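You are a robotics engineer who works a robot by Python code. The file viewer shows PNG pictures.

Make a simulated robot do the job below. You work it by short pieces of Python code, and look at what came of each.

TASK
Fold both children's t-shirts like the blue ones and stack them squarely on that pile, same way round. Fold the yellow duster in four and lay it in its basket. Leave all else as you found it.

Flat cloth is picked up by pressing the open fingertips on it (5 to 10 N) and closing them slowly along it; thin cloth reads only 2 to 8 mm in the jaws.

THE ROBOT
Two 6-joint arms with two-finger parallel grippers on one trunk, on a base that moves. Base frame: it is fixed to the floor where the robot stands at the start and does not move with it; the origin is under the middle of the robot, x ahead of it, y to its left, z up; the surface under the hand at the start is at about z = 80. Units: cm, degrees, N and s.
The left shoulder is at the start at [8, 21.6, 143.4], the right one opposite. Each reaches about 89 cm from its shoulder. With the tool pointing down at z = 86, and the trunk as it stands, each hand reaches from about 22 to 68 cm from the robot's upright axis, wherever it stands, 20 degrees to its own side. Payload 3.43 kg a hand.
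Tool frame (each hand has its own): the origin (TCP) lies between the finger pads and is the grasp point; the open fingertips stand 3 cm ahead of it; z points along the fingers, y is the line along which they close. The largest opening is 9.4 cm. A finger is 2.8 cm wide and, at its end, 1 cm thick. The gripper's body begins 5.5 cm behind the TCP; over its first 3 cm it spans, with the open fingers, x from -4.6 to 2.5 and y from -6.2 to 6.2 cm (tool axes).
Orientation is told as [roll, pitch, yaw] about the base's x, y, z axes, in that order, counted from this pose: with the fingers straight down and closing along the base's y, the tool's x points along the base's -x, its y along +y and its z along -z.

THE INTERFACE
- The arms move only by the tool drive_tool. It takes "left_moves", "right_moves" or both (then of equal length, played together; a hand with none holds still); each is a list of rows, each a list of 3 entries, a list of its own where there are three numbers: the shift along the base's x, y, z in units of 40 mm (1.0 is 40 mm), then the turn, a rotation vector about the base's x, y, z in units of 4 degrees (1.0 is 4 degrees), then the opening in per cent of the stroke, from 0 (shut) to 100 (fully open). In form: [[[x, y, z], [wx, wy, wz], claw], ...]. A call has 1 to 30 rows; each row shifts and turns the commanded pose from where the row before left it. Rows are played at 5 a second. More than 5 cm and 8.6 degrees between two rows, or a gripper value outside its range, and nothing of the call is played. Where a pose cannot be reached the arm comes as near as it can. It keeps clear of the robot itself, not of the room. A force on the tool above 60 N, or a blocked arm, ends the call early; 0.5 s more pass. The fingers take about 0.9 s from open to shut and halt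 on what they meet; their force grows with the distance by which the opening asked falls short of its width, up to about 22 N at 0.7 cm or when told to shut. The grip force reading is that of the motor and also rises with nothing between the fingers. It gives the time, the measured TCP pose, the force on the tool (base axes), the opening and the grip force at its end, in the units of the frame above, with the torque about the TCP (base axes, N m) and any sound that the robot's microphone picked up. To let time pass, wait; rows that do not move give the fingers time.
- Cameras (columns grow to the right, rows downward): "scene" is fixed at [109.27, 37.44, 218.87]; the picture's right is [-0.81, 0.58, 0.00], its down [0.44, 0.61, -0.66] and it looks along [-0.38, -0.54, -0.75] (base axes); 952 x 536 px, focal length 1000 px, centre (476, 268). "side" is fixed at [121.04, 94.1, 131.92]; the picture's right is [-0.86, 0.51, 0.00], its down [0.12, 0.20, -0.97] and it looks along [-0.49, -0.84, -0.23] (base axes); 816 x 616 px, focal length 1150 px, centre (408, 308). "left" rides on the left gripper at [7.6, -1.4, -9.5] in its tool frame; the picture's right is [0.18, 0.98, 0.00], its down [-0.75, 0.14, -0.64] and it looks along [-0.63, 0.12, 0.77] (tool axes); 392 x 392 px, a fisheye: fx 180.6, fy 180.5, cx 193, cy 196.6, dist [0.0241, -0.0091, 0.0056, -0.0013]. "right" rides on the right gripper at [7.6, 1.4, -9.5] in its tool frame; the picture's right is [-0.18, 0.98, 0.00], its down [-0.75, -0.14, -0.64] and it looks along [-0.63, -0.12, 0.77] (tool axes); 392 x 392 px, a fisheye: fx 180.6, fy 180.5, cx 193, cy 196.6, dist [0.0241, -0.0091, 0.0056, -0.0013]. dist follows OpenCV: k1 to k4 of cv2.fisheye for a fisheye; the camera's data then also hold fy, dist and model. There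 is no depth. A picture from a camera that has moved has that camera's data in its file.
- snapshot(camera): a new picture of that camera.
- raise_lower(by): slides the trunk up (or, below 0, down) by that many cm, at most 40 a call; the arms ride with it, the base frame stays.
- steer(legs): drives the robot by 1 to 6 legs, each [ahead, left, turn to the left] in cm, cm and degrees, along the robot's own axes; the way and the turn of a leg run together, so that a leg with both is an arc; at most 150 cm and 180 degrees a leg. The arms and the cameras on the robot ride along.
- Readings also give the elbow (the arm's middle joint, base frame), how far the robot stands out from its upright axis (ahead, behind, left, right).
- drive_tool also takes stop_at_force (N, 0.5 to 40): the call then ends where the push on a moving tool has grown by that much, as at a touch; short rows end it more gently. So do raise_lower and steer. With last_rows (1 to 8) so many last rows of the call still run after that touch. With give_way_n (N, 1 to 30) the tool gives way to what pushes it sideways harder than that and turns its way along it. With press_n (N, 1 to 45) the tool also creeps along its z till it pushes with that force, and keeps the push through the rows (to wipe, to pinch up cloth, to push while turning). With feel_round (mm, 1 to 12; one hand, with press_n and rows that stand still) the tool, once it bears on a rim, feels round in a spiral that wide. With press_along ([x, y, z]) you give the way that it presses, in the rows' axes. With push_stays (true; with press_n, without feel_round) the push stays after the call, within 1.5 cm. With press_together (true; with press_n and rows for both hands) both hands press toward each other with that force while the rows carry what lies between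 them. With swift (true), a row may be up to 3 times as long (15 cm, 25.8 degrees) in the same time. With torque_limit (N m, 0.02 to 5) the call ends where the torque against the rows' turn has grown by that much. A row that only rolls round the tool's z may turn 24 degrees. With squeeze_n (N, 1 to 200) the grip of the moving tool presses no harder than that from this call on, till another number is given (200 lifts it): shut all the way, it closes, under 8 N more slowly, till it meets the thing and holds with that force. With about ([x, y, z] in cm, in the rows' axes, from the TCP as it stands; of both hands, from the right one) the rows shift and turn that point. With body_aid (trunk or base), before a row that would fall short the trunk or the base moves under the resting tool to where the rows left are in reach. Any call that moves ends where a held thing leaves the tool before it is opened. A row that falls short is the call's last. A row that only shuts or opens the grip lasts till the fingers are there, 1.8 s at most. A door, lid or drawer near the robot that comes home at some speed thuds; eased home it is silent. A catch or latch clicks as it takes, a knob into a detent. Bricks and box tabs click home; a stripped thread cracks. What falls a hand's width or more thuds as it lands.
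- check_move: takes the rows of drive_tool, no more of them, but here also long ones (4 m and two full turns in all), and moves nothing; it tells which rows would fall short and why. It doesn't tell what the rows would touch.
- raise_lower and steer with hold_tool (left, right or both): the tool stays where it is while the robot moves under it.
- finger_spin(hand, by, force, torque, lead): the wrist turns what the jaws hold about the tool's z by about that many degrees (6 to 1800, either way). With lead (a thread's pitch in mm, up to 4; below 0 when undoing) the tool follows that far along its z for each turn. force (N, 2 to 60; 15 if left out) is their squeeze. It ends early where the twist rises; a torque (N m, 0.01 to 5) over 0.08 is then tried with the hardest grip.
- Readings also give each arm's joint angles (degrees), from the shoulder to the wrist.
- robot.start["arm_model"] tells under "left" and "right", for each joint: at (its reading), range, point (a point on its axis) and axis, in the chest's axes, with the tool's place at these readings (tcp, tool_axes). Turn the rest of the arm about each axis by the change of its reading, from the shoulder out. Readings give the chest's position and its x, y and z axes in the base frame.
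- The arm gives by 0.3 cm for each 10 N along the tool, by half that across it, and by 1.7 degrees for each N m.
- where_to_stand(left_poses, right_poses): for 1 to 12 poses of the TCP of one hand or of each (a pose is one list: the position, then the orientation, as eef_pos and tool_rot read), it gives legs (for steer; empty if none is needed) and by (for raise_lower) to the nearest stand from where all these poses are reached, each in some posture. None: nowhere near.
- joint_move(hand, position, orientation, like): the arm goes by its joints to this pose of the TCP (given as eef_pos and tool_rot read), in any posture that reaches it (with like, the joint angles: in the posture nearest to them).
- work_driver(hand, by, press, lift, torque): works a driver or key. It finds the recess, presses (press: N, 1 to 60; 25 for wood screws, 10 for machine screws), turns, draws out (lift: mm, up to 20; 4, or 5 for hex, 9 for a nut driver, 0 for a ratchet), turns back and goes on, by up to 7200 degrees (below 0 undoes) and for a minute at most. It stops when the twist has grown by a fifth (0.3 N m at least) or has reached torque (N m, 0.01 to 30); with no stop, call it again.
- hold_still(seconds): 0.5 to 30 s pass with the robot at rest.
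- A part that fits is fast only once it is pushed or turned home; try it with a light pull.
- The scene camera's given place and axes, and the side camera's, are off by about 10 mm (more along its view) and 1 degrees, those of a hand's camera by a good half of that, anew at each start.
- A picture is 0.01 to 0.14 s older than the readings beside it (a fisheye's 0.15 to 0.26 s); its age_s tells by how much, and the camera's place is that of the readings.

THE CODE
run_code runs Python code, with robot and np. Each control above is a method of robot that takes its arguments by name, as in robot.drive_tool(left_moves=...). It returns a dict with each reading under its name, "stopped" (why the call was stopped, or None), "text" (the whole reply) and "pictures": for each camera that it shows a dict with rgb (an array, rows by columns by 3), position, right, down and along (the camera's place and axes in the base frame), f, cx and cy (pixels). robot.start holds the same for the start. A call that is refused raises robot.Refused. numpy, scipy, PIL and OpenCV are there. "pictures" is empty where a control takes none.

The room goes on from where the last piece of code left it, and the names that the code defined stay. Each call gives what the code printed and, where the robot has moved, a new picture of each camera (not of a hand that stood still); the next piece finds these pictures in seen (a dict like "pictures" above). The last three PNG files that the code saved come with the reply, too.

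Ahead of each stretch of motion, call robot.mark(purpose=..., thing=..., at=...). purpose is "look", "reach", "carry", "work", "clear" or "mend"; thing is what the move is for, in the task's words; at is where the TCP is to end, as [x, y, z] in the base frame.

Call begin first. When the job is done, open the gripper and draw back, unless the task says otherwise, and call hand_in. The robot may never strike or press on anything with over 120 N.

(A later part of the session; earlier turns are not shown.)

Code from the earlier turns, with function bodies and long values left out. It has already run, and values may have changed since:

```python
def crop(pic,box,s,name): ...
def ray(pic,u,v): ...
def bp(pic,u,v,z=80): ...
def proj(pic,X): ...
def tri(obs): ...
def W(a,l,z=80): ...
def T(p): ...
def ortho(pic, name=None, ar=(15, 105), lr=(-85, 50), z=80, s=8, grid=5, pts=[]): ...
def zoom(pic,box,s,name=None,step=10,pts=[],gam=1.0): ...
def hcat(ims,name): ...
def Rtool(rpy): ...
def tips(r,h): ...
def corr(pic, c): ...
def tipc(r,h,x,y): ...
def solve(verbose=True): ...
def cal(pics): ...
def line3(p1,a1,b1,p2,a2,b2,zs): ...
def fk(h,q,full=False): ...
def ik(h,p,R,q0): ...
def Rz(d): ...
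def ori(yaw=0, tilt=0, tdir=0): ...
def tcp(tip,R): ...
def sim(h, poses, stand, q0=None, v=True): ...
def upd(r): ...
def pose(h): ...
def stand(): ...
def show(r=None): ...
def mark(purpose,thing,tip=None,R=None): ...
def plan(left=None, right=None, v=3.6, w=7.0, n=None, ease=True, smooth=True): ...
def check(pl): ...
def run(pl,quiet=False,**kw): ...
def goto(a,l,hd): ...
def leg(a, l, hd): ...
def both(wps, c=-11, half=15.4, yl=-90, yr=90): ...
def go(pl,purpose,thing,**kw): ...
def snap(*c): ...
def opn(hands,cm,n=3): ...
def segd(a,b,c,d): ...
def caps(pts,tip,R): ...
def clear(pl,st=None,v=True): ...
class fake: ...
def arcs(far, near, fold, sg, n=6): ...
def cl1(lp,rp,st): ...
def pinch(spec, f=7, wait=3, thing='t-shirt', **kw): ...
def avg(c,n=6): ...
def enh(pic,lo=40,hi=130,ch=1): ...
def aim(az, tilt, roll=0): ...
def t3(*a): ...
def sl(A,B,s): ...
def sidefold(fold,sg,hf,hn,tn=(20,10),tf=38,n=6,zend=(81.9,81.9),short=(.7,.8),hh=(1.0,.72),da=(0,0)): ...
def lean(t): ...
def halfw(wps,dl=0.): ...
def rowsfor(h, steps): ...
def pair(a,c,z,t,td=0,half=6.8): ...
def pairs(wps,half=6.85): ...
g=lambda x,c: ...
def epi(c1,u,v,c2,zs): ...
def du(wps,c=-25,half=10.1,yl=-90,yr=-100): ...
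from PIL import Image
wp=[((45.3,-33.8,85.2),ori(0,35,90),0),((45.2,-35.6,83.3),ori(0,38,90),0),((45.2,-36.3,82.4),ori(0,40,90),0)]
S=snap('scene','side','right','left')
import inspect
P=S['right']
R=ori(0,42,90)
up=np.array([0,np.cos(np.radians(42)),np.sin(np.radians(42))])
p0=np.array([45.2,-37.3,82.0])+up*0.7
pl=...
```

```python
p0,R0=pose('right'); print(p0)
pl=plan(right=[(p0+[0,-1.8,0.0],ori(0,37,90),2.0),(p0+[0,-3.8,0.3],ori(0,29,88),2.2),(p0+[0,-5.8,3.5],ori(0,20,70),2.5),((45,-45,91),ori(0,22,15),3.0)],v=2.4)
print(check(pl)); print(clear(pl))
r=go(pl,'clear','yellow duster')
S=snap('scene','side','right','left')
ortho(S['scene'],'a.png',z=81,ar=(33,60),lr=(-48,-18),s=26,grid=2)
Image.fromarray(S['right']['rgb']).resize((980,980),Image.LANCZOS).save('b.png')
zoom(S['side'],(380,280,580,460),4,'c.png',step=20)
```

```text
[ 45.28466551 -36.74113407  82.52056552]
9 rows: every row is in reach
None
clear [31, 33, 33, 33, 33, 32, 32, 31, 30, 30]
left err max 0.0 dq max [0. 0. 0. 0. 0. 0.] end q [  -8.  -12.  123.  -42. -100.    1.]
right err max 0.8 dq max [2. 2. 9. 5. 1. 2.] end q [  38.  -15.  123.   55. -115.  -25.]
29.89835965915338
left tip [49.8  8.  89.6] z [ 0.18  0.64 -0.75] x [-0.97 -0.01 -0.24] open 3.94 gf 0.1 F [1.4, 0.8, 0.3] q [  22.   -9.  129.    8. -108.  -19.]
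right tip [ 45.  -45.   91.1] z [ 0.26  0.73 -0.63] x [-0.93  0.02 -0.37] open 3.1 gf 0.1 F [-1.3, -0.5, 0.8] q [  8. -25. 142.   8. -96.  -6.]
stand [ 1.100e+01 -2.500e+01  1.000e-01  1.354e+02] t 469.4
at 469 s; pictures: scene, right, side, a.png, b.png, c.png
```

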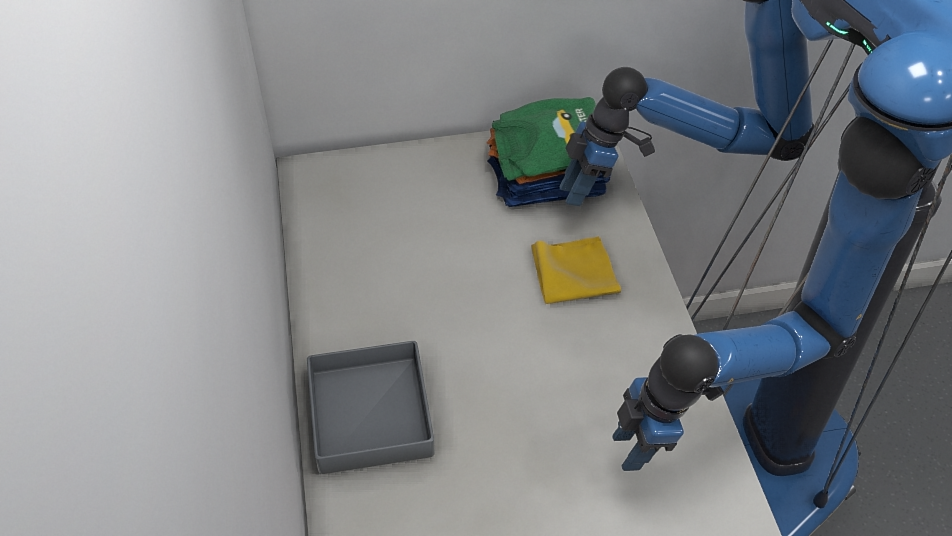

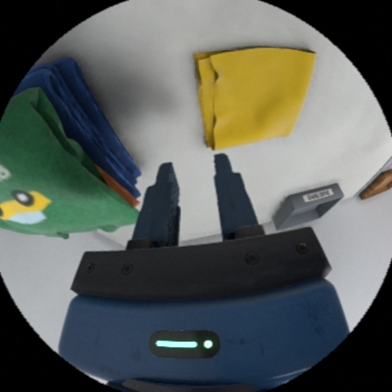

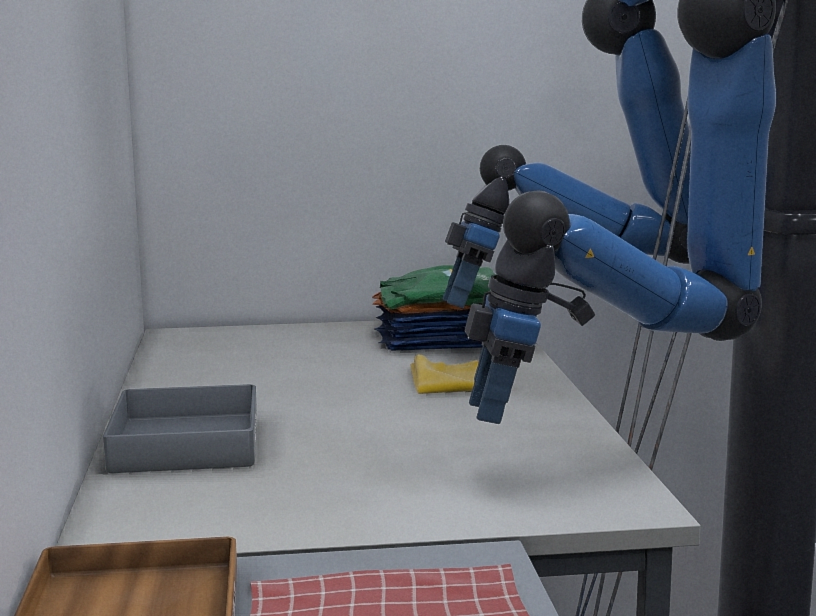

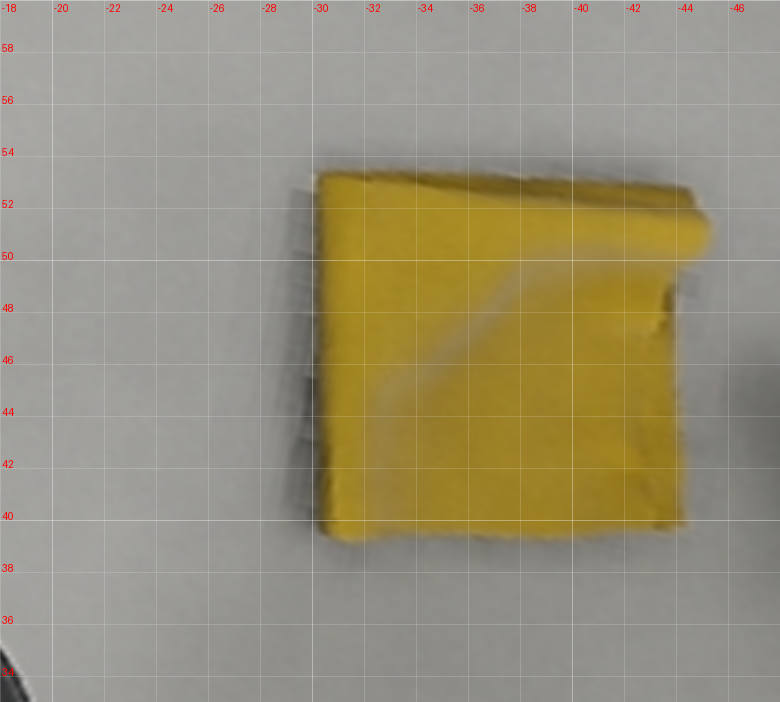

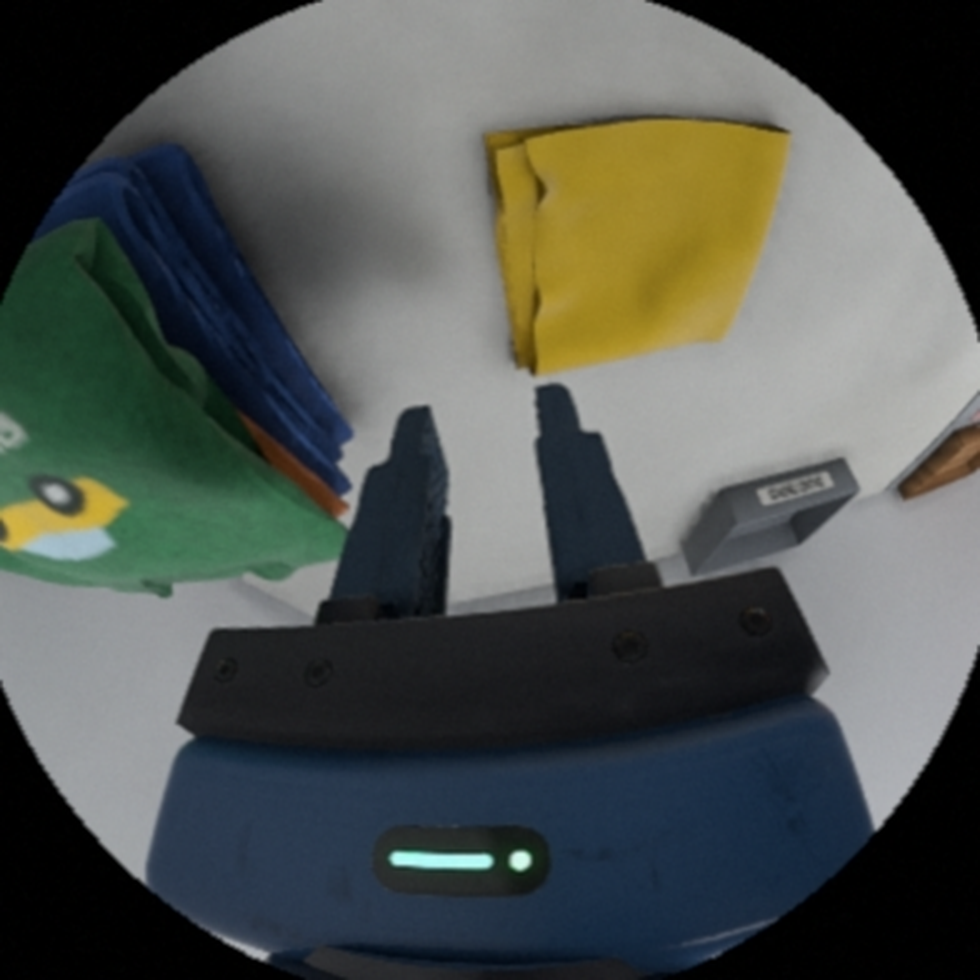

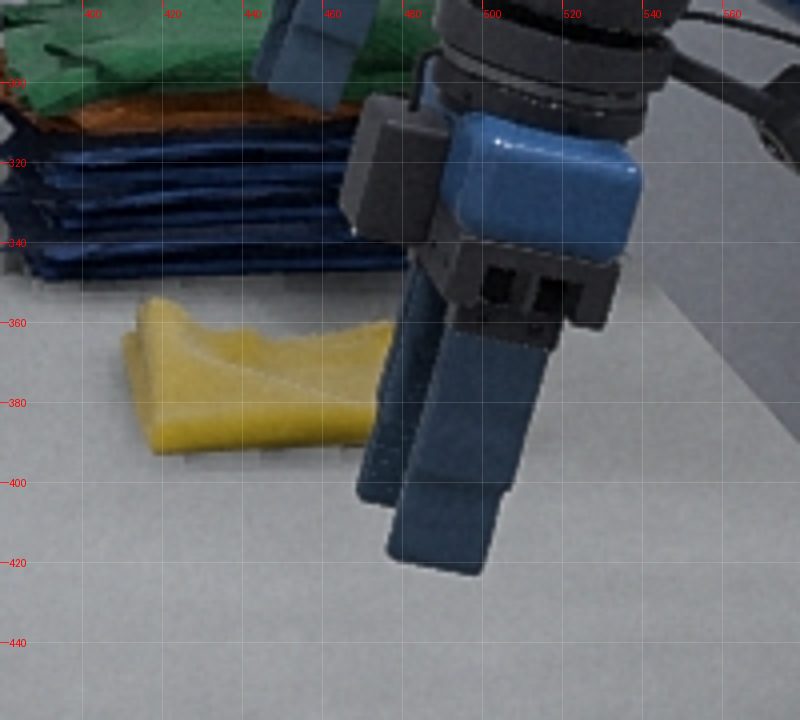

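```python
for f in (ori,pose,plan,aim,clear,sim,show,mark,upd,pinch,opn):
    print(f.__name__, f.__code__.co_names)
R0=np.diag([-1.,1,-1])
print(pose('left')); print(pose('right')); print(ori(0,14,-10))
```

```text
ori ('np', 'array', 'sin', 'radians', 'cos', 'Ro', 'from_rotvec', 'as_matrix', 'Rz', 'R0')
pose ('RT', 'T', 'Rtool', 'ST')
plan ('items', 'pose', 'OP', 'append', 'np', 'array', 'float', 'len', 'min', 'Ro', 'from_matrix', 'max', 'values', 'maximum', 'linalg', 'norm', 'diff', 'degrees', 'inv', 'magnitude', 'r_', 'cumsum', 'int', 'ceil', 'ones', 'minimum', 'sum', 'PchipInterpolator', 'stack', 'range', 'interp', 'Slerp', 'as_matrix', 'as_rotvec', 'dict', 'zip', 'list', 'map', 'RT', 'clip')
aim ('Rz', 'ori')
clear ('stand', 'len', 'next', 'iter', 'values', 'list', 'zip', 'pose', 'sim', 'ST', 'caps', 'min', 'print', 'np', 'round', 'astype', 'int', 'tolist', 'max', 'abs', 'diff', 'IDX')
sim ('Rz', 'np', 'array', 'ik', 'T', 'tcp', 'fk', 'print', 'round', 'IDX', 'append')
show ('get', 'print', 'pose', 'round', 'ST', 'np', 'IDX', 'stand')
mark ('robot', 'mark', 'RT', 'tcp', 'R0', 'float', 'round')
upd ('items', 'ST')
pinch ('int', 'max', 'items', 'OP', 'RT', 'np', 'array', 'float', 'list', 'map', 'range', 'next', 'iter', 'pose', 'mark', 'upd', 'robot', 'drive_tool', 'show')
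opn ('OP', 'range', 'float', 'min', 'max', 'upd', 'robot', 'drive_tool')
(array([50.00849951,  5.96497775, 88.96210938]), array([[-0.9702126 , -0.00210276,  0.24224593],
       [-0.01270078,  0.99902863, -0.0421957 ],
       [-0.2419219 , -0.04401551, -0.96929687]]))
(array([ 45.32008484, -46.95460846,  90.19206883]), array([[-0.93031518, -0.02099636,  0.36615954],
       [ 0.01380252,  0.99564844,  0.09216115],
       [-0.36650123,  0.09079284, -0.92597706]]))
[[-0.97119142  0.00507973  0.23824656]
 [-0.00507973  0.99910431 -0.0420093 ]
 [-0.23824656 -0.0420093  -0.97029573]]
at 469 s; pictures: none, as the robot has not moved
```

```python
S=snap('scene','side','right','left')
P_=S['right']
for nm,(u,v),z in [('low near-right',(485,133),80.1),('top near-right',(527,140),81.3),('top far-right',(535,375),82.5),('crease near',(790,131),80.8),('crease far',(720,340),81)]:
    print(nm, np.round(T(bp(P_,u/2.5,v/2.5,z)),1))
ortho(S['scene'],'a.png',z=86,ar=(72,101),lr=(-28,1),s=26,grid=2)
ortho(S['right'],'b.png',z=81,ar=(33,60),lr=(-48,-18),s=26,grid=2)
Rp=ori(0,4,-90)
pl=plan(left=[((48.5,-12,89),ori(0,8,-30),4.4),((46.6,-26,86),ori(0,4,-70),4.4),((46.4,-30.6,82.6),Rp,4.4)],
        right=[((44.5,-48,92.5),ori(0,24,8),3.0),((43,-49.5,95),ori(0,27,4),3.0),((42,-50,96),ori(0,29,0),3.0)])
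print(check(pl)); print(clear(pl))
pl1=plan(left=[((48.5,-12,89),ori(0,8,-30),4.4),((46.6,-26,86),ori(0,4,-70),4.4),((46.4,-30.6,82.6),Rp,4.4)])
print(check(pl1)); print(clear(pl1))
```

```text
low near-right [ 39.4 -44.5  80.1]
top near-right [ 39.6 -43.1  81.3]
top far-right [ 51.6 -44.   82.5]
crease near [ 39.5 -30.6  80.8]
crease far [ 53.  -31.7  81. ]
13 rows: right hand would fall short: row 7, 8, 9, 10, 11, 12, 13 (row 7: joint 3 at its end (1 is at the shoulder); short by 0.4 cm and 0.0 degrees; no clear posture reaches the last pose from here; it does with the base -7.1 cm ahead and 7.1 to the left; with body_aid the robot looks for a place from which the rows are in reach)
None
clear [32, 32, 32, 32, 30, 27, 24, 21, 19, 16, 14, 13, 12, 11]
left err max 0.0 dq max [7. 2. 5. 1. 3. 6.] end q [ -43.    4.  104.    3. -106.   44.]
right err max 4.3 dq max [2. 1. 1. 1. 2. 2.] end q [ 18. -31. 147.  10. -89. -16.]
11.415197493999393
13 rows: every row is in reach
None
clear [32, 32, 32, 32, 30, 26, 23, 20, 17, 14, 11, 8, 7, 7]
left err max 0.0 dq max [7. 2. 5. 1. 3. 6.] end q [ -43.    4.  104.    3. -106.   44.]
right err max 0.0 dq max [0. 0. 0. 0. 0. 0.] end q [  8. -25. 142.   8. -96.  -6.]
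6.714306591533249
at 469 s; pictures: scene, side, a.png, b.png
```

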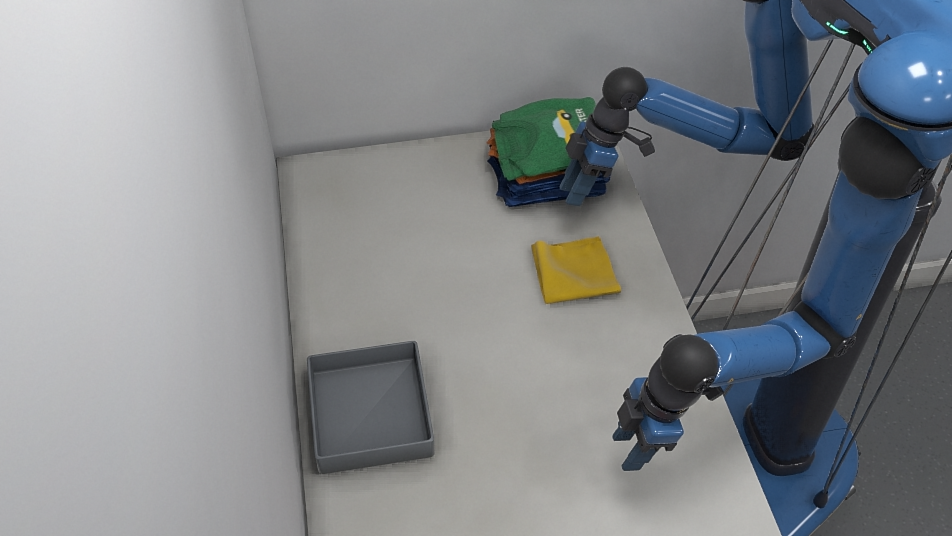

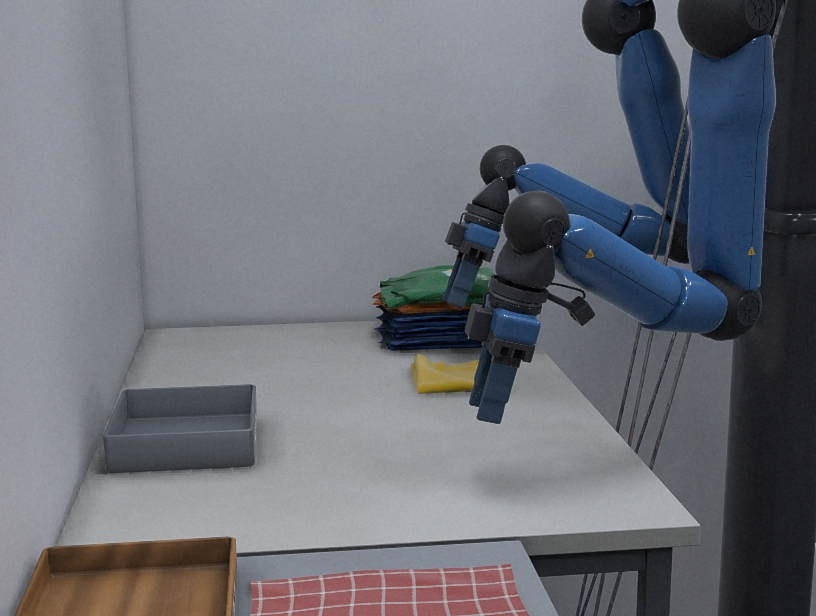

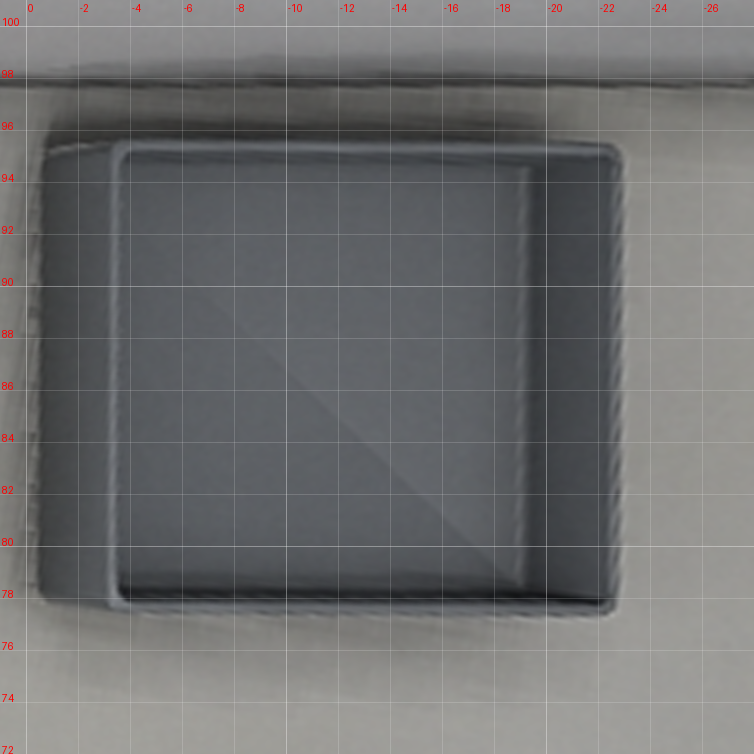

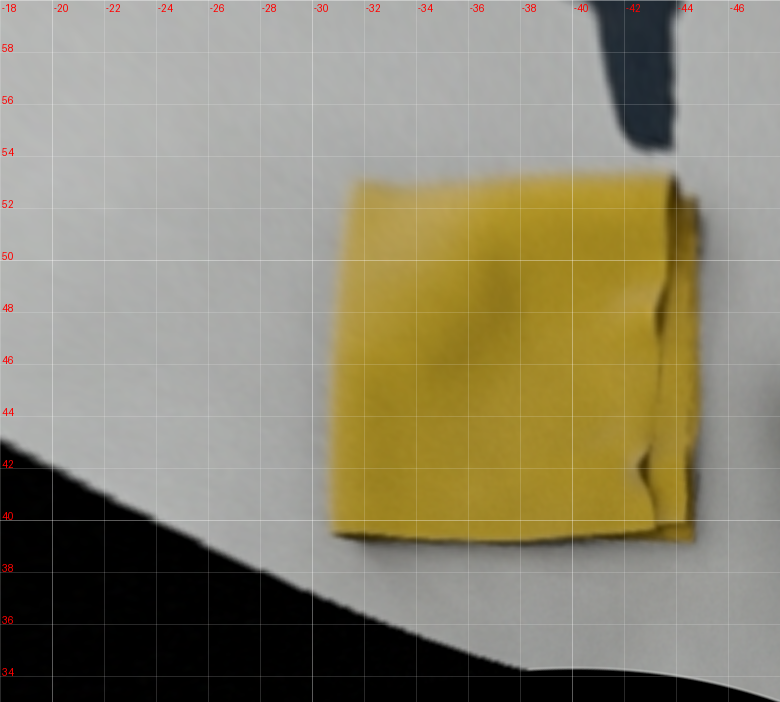

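```python
Rp=ori(0,4,-90)
pl=plan(left=[((48.5,-12,89),ori(0,8,-30),4.2),((46.6,-26,86.3),ori(0,4,-70),4.2),((46.3,-30.9,82.8),Rp,4.2)])
r=go(pl,'reach','yellow duster')
S=snap('scene','side','right','left')
ortho(S['left'],'a.png',z=80.8,ar=(33,60),lr=(-48,-18),s=26,grid=2)
Image.fromarray(S['left']['rgb']).resize((980,980),Image.LANCZOS).save('b.png')
Image.fromarray(S['right']['rgb']).resize((980,980),Image.LANCZOS).save('c.png')
```

```text
left tip [ 46.3 -30.9  82.9] z [ 0.   -0.07 -1.  ] x [-1.  0. -0.] open 4.25 gf 0.1 F [0.2, 0.0, 1.1] q [ -44.    4.  105.    3. -106.   44.]
right tip [ 45.3 -46.9  90.2] z [ 0.36  0.09 -0.93] x [-0.93  0.02 -0.36] open 3.1 gf 0.0 F [-1.2, -0.5, 0.8] q [  8. -25. 142.   8. -96.  -6.]
stand [ 1.100e+01 -2.500e+01  1.000e-01  1.354e+02] t 472.6
at 473 s; pictures: scene, left, side, a.png, b.png, c.png
```

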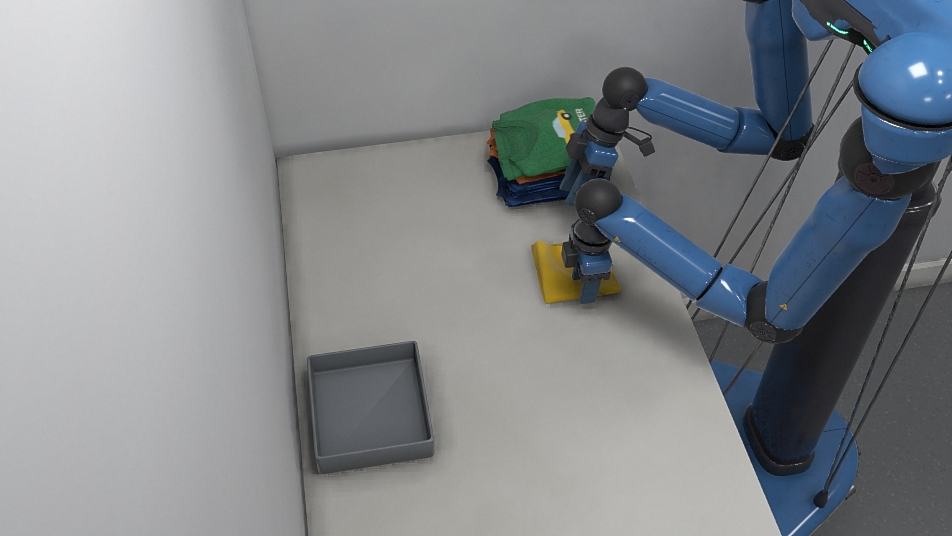

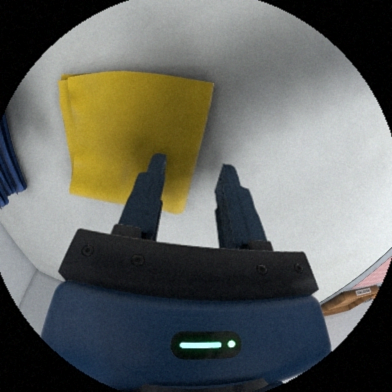

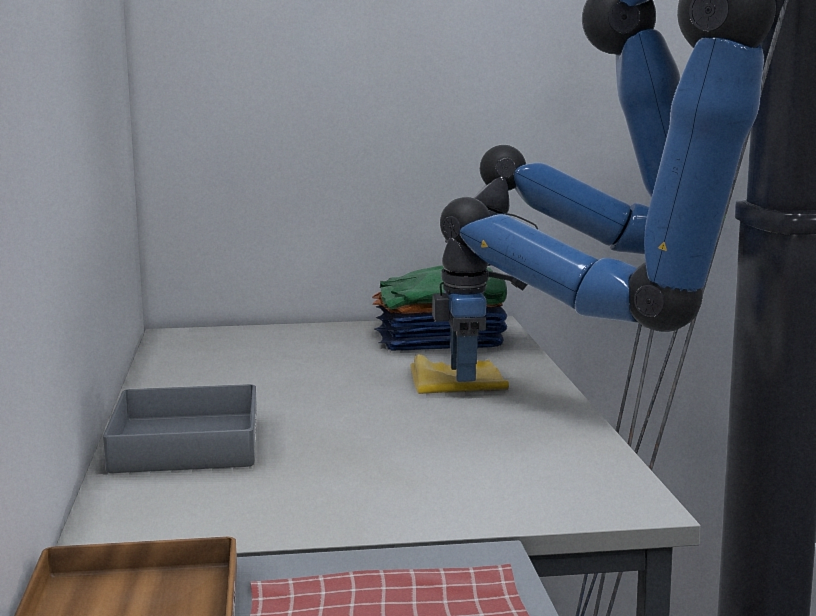

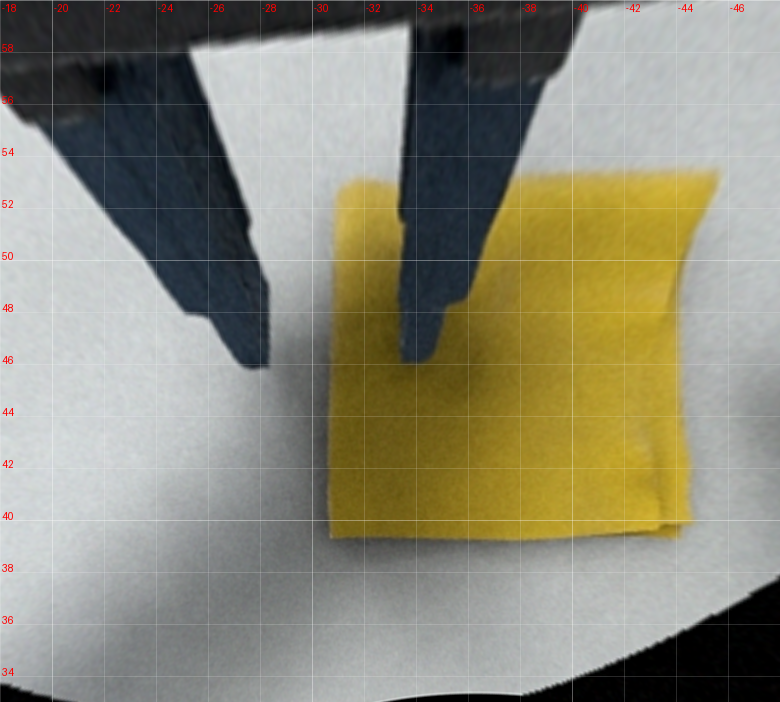

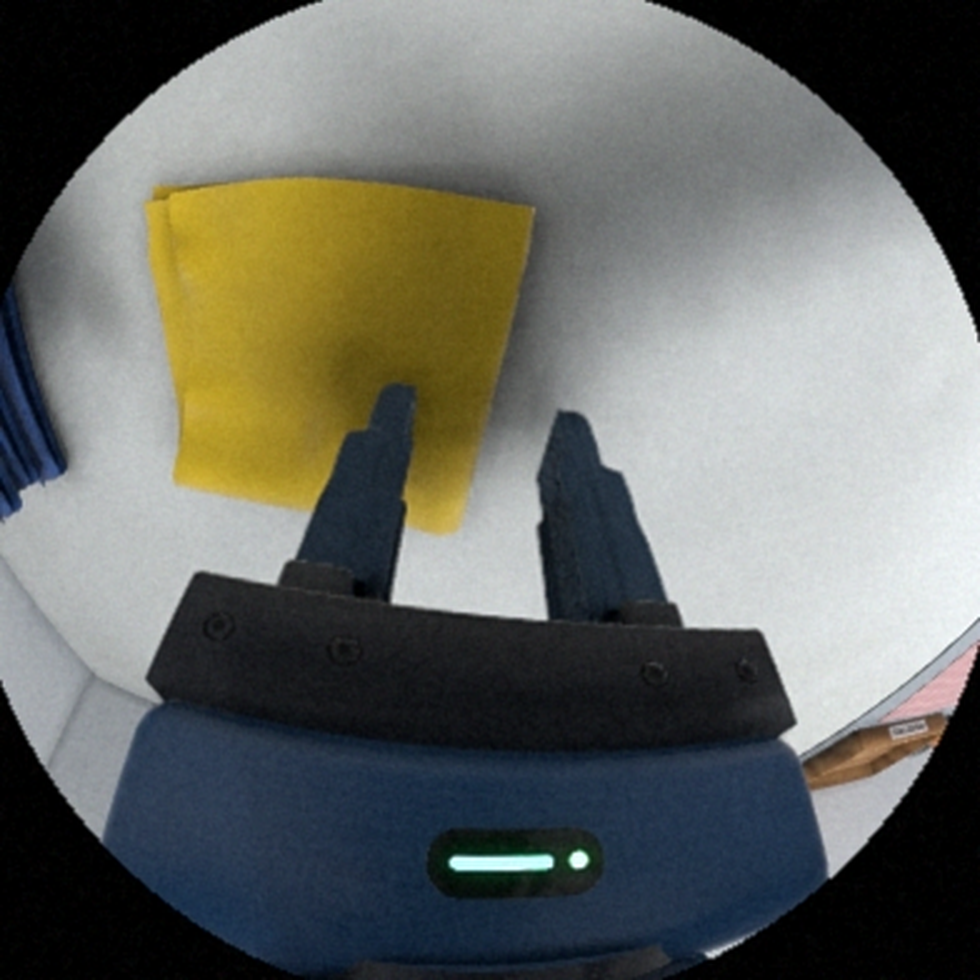

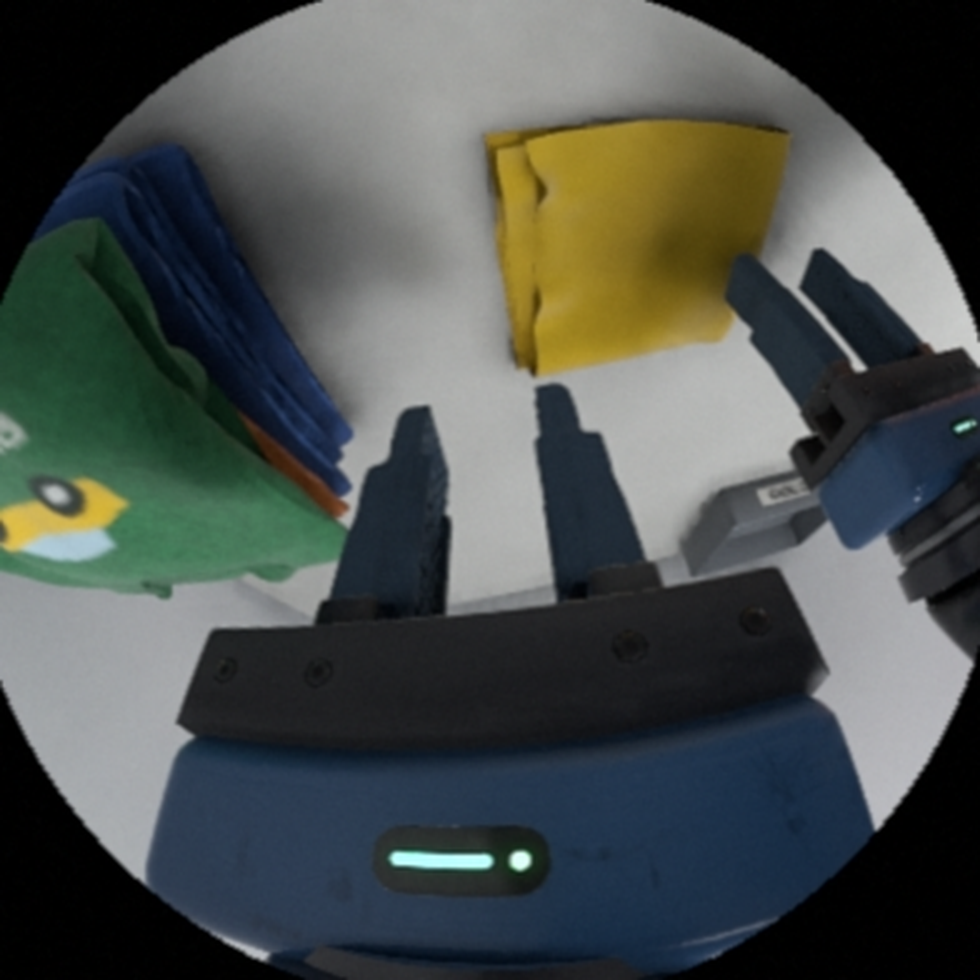

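```python
r=pinch({'left':((0,-0.2,-1.7),(0,-1.7,0))},f=7,thing='yellow duster')
S=snap('scene','side','right','left')
Image.fromarray(S['left']['rgb']).resize((980,980),Image.LANCZOS).save('b.png')
zoom(S['right'],(170,20,370,200),5,'c.png',step=20)
zoom(S['side'],(380,280,580,460),4,'a.png',step=20)
```

```text
left tip [ 46.3 -32.9  80.3] z [ 0.   -0.07 -1.  ] x [-1.  0. -0.] open 0.96 gf 20.0 F [0.9, 1.2, 5.4] q [ -46.    6.   98.    3. -101.   46.]
right tip [ 45.3 -46.9  90.2] z [ 0.37  0.09 -0.93] x [-0.93  0.01 -0.37] open 3.1 gf 0.1 F [-1.2, -0.4, 0.8] q [  8. -25. 142.   8. -96.  -6.]
stand [ 1.090e+01 -2.500e+01  1.000e-01  1.354e+02] t 475.9
at 476 s; pictures: scene, left, side, b.png, c.png, a.png
```

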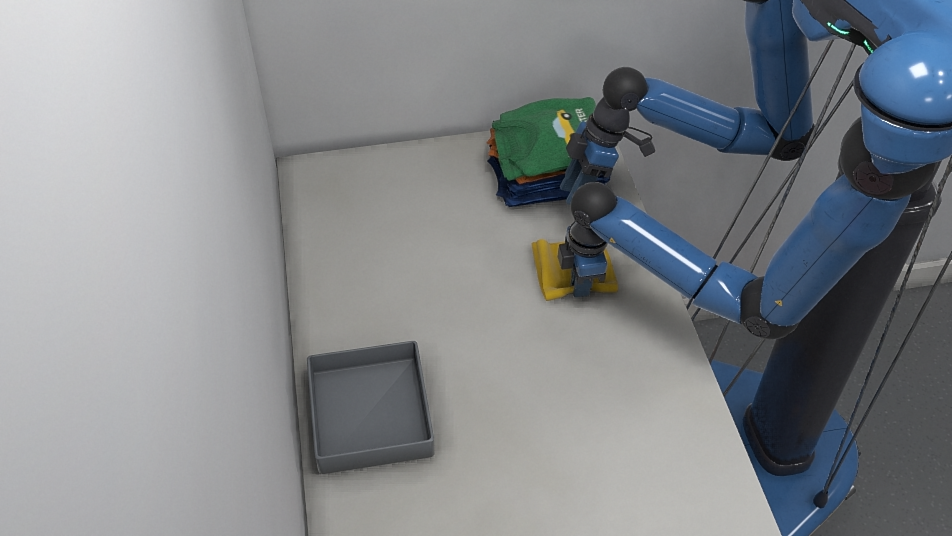

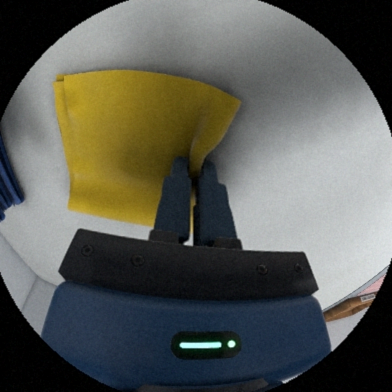

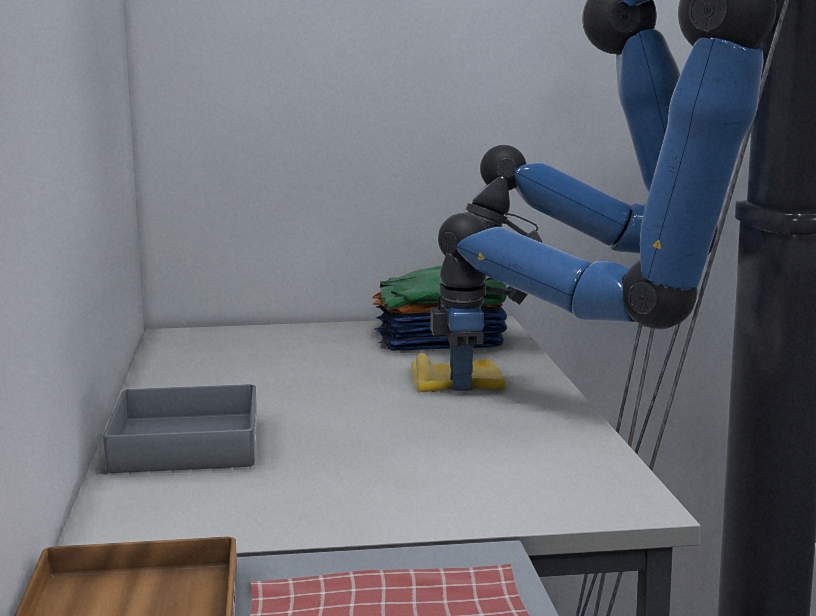

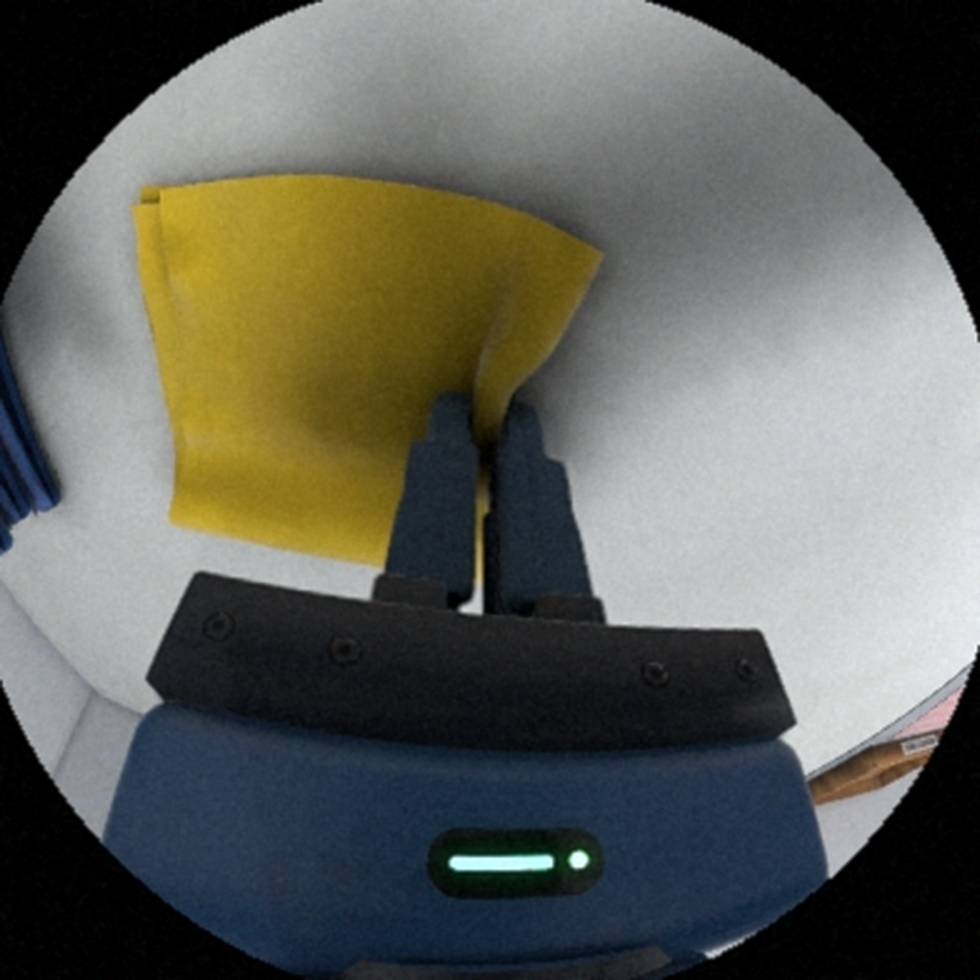

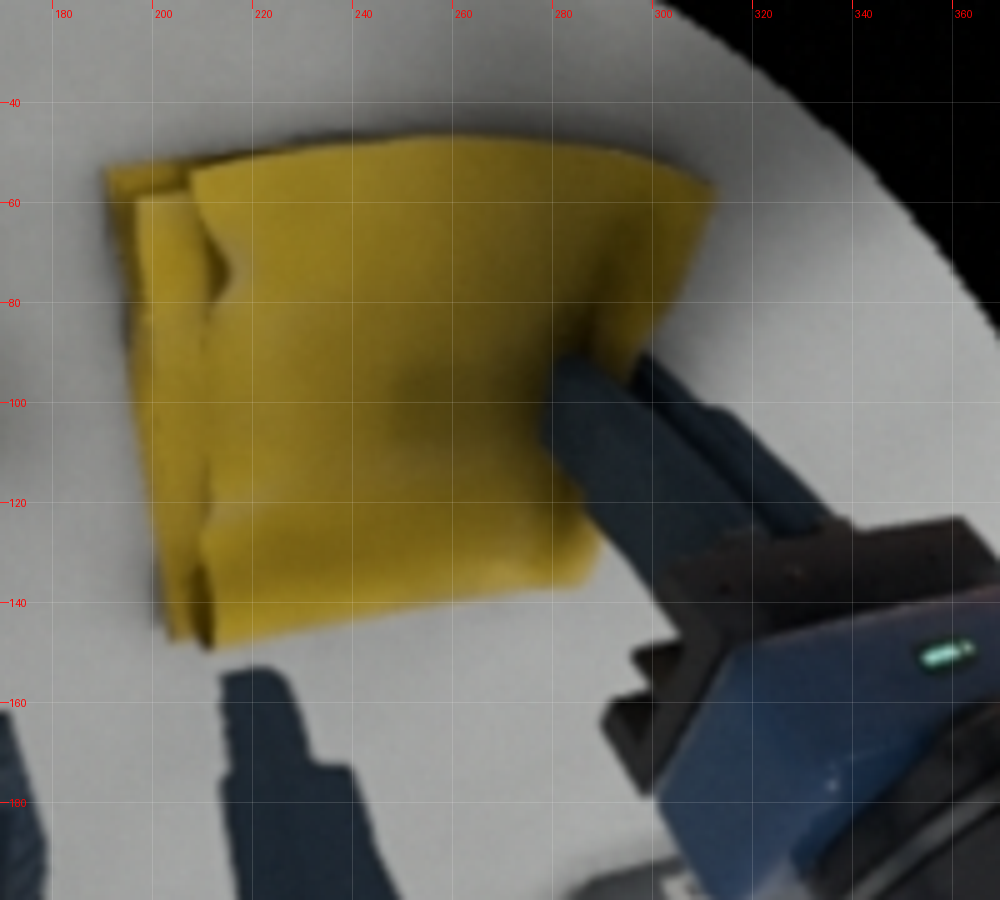

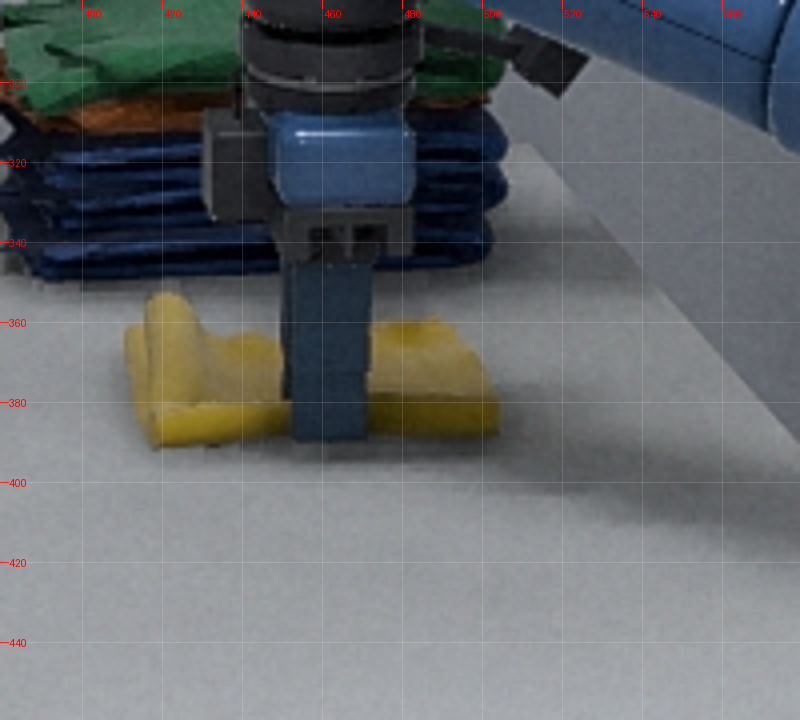

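```python
wp=[((46.6,-32.9,83.5),ori(0,7,-80),0),((48.5,-32,89),ori(8,14,-55),0),((53,-29.5,94),ori(28,22,-35),0),((62,-24.5,97),ori(55,29,-18),0)]
pl=plan(left=wp,v=2.6,w=6)
print(check(pl)); print(clear(pl))
wp2=wp+[((73,-18.5,99),ori(78,34,-6),0),((84,-14,98.5),ori(90,36,0),0),((89,-13.5,95.5),ori(90,36,0),0),((88,-13.5,90),ori(90,32,0),0),((85,-13.5,85.5),ori(90,22,0),0),((83,-13.5,82.5),ori(90,13,0),0)]
pl2=plan(left=wp2,v=3.6)
print(check(pl2)); print(clear(pl2))
```

```text
14 rows: every row is in reach
None
clear [5, 6, 5, 4, 5, 6, 7, 8, 8, 8, 9, 10, 11, 12, 13]
left err max 0.0 dq max [2. 1. 5. 1. 2. 4.] end q [ -29.   10.  119.   -5. -101.   81.]
right err max 0.0 dq max [0. 0. 0. 0. 0. 0.] end q [  8. -25. 142.   8. -96.  -6.]
4.471388597224075
24 rows: every row is in reach
None
clear [5, 6, 5, 5, 6, 8, 8, 8, 9, 11, 12, 15, 18, 21, 25, 27, 28, 28, 28, 29, 29, 29, 29, 29, 30]
left err max 0.0 dq max [ 3.  5. 11.  1.  6.  5.] end q [-10.  46.  37.  -2. -70. 100.]
right err max 0.0 dq max [0. 0. 0. 0. 0. 0.] end q [  8. -25. 142.   8. -96.  -6.]
4.507505618372069
at 476 s; pictures: scene, side
```

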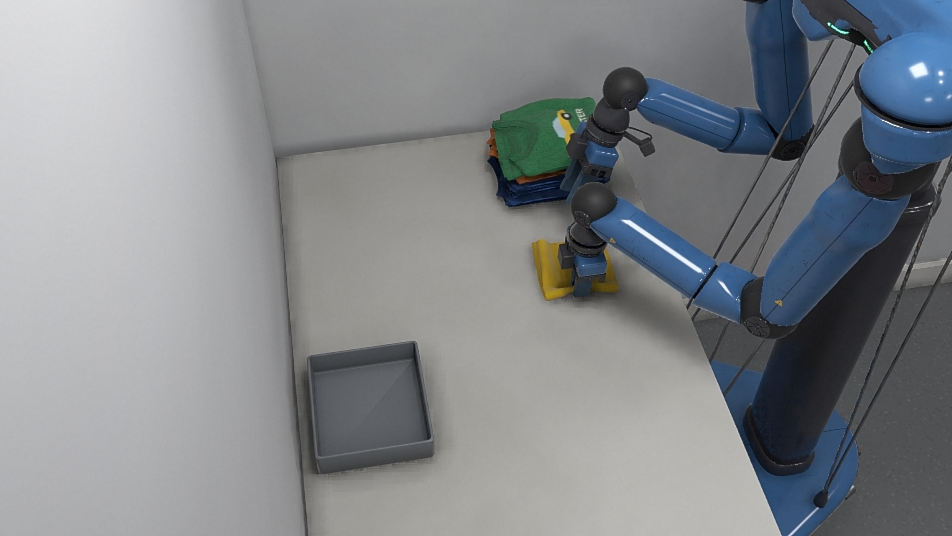

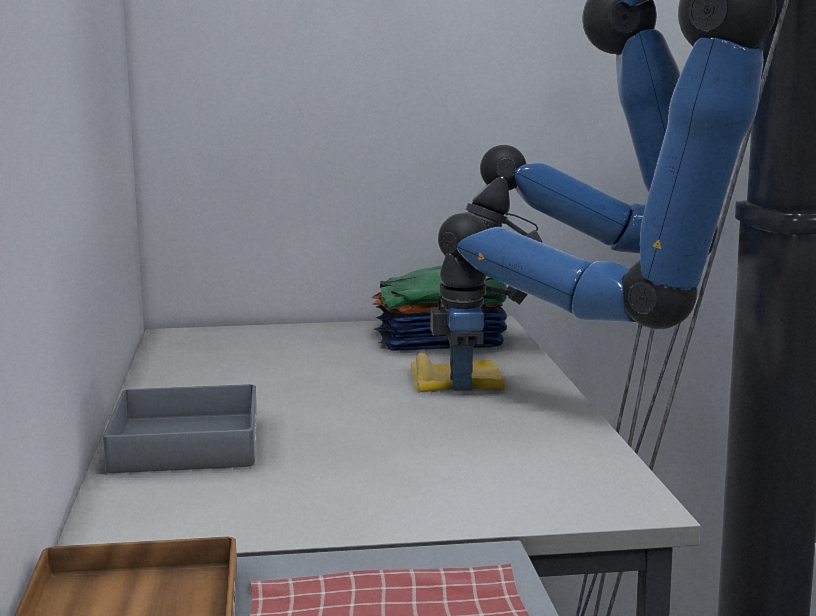

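```python
wp=[((46.6,-32.5,83.5),ori(0,7,-80),0),((48.5,-31.2,89),ori(8,14,-55),0),((53,-28.8,94),ori(28,22,-35),0),((60,-25,97),ori(55,29,-20),0),((68,-20.5,98.8),ori(78,34,-8),0)]
pl=plan(left=wp,v=2.6,w=6)
print(clear(pl))
r=go(pl,'carry','yellow duster')
S=snap('scene','side','right','left')
Image.fromarray(S['left']['rgb']).resize((980,980),Image.LANCZOS).save('b.png')
zoom(S['scene'],(380,230,600,420),4,'c.png',step=20)
zoom(S['side'],(180,220,420,480),4,'a.png',step=20)
```

```text
clear [5, 6, 5, 5, 6, 7, 8, 9, 9, 9, 10, 10, 11, 13, 14, 16, 18, 20]
left err max 0.0 dq max [2. 2. 6. 1. 2. 4.] end q [-23.  14. 115.  -8. -96.  98.]
right err max 0.0 dq max [0. 0. 0. 0. 0. 0.] end q [  8. -25. 142.   8. -96.  -6.]
5.053127831876769
left tip [ 68.  -20.4  98.6] z [ 0.56 -0.08 -0.83] x [-0.2  -0.98 -0.03] open 0.84 gf 16.7 F [0.0, 0.2, -0.4] q [-23.  13. 116.  -8. -95.  98.]
right tip [ 45.3 -46.9  90.2] z [ 0.36  0.09 -0.93] x [-0.93  0.02 -0.36] open 3.1 gf 0.1 F [-1.4, -0.3, 0.9] q [  8. -25. 142.   8. -96.  -6.]
stand [ 1.100e+01 -2.500e+01  1.000e-01  1.354e+02] t 479.9
at 480 s; pictures: scene, left, side, b.png, c.png, a.png
```

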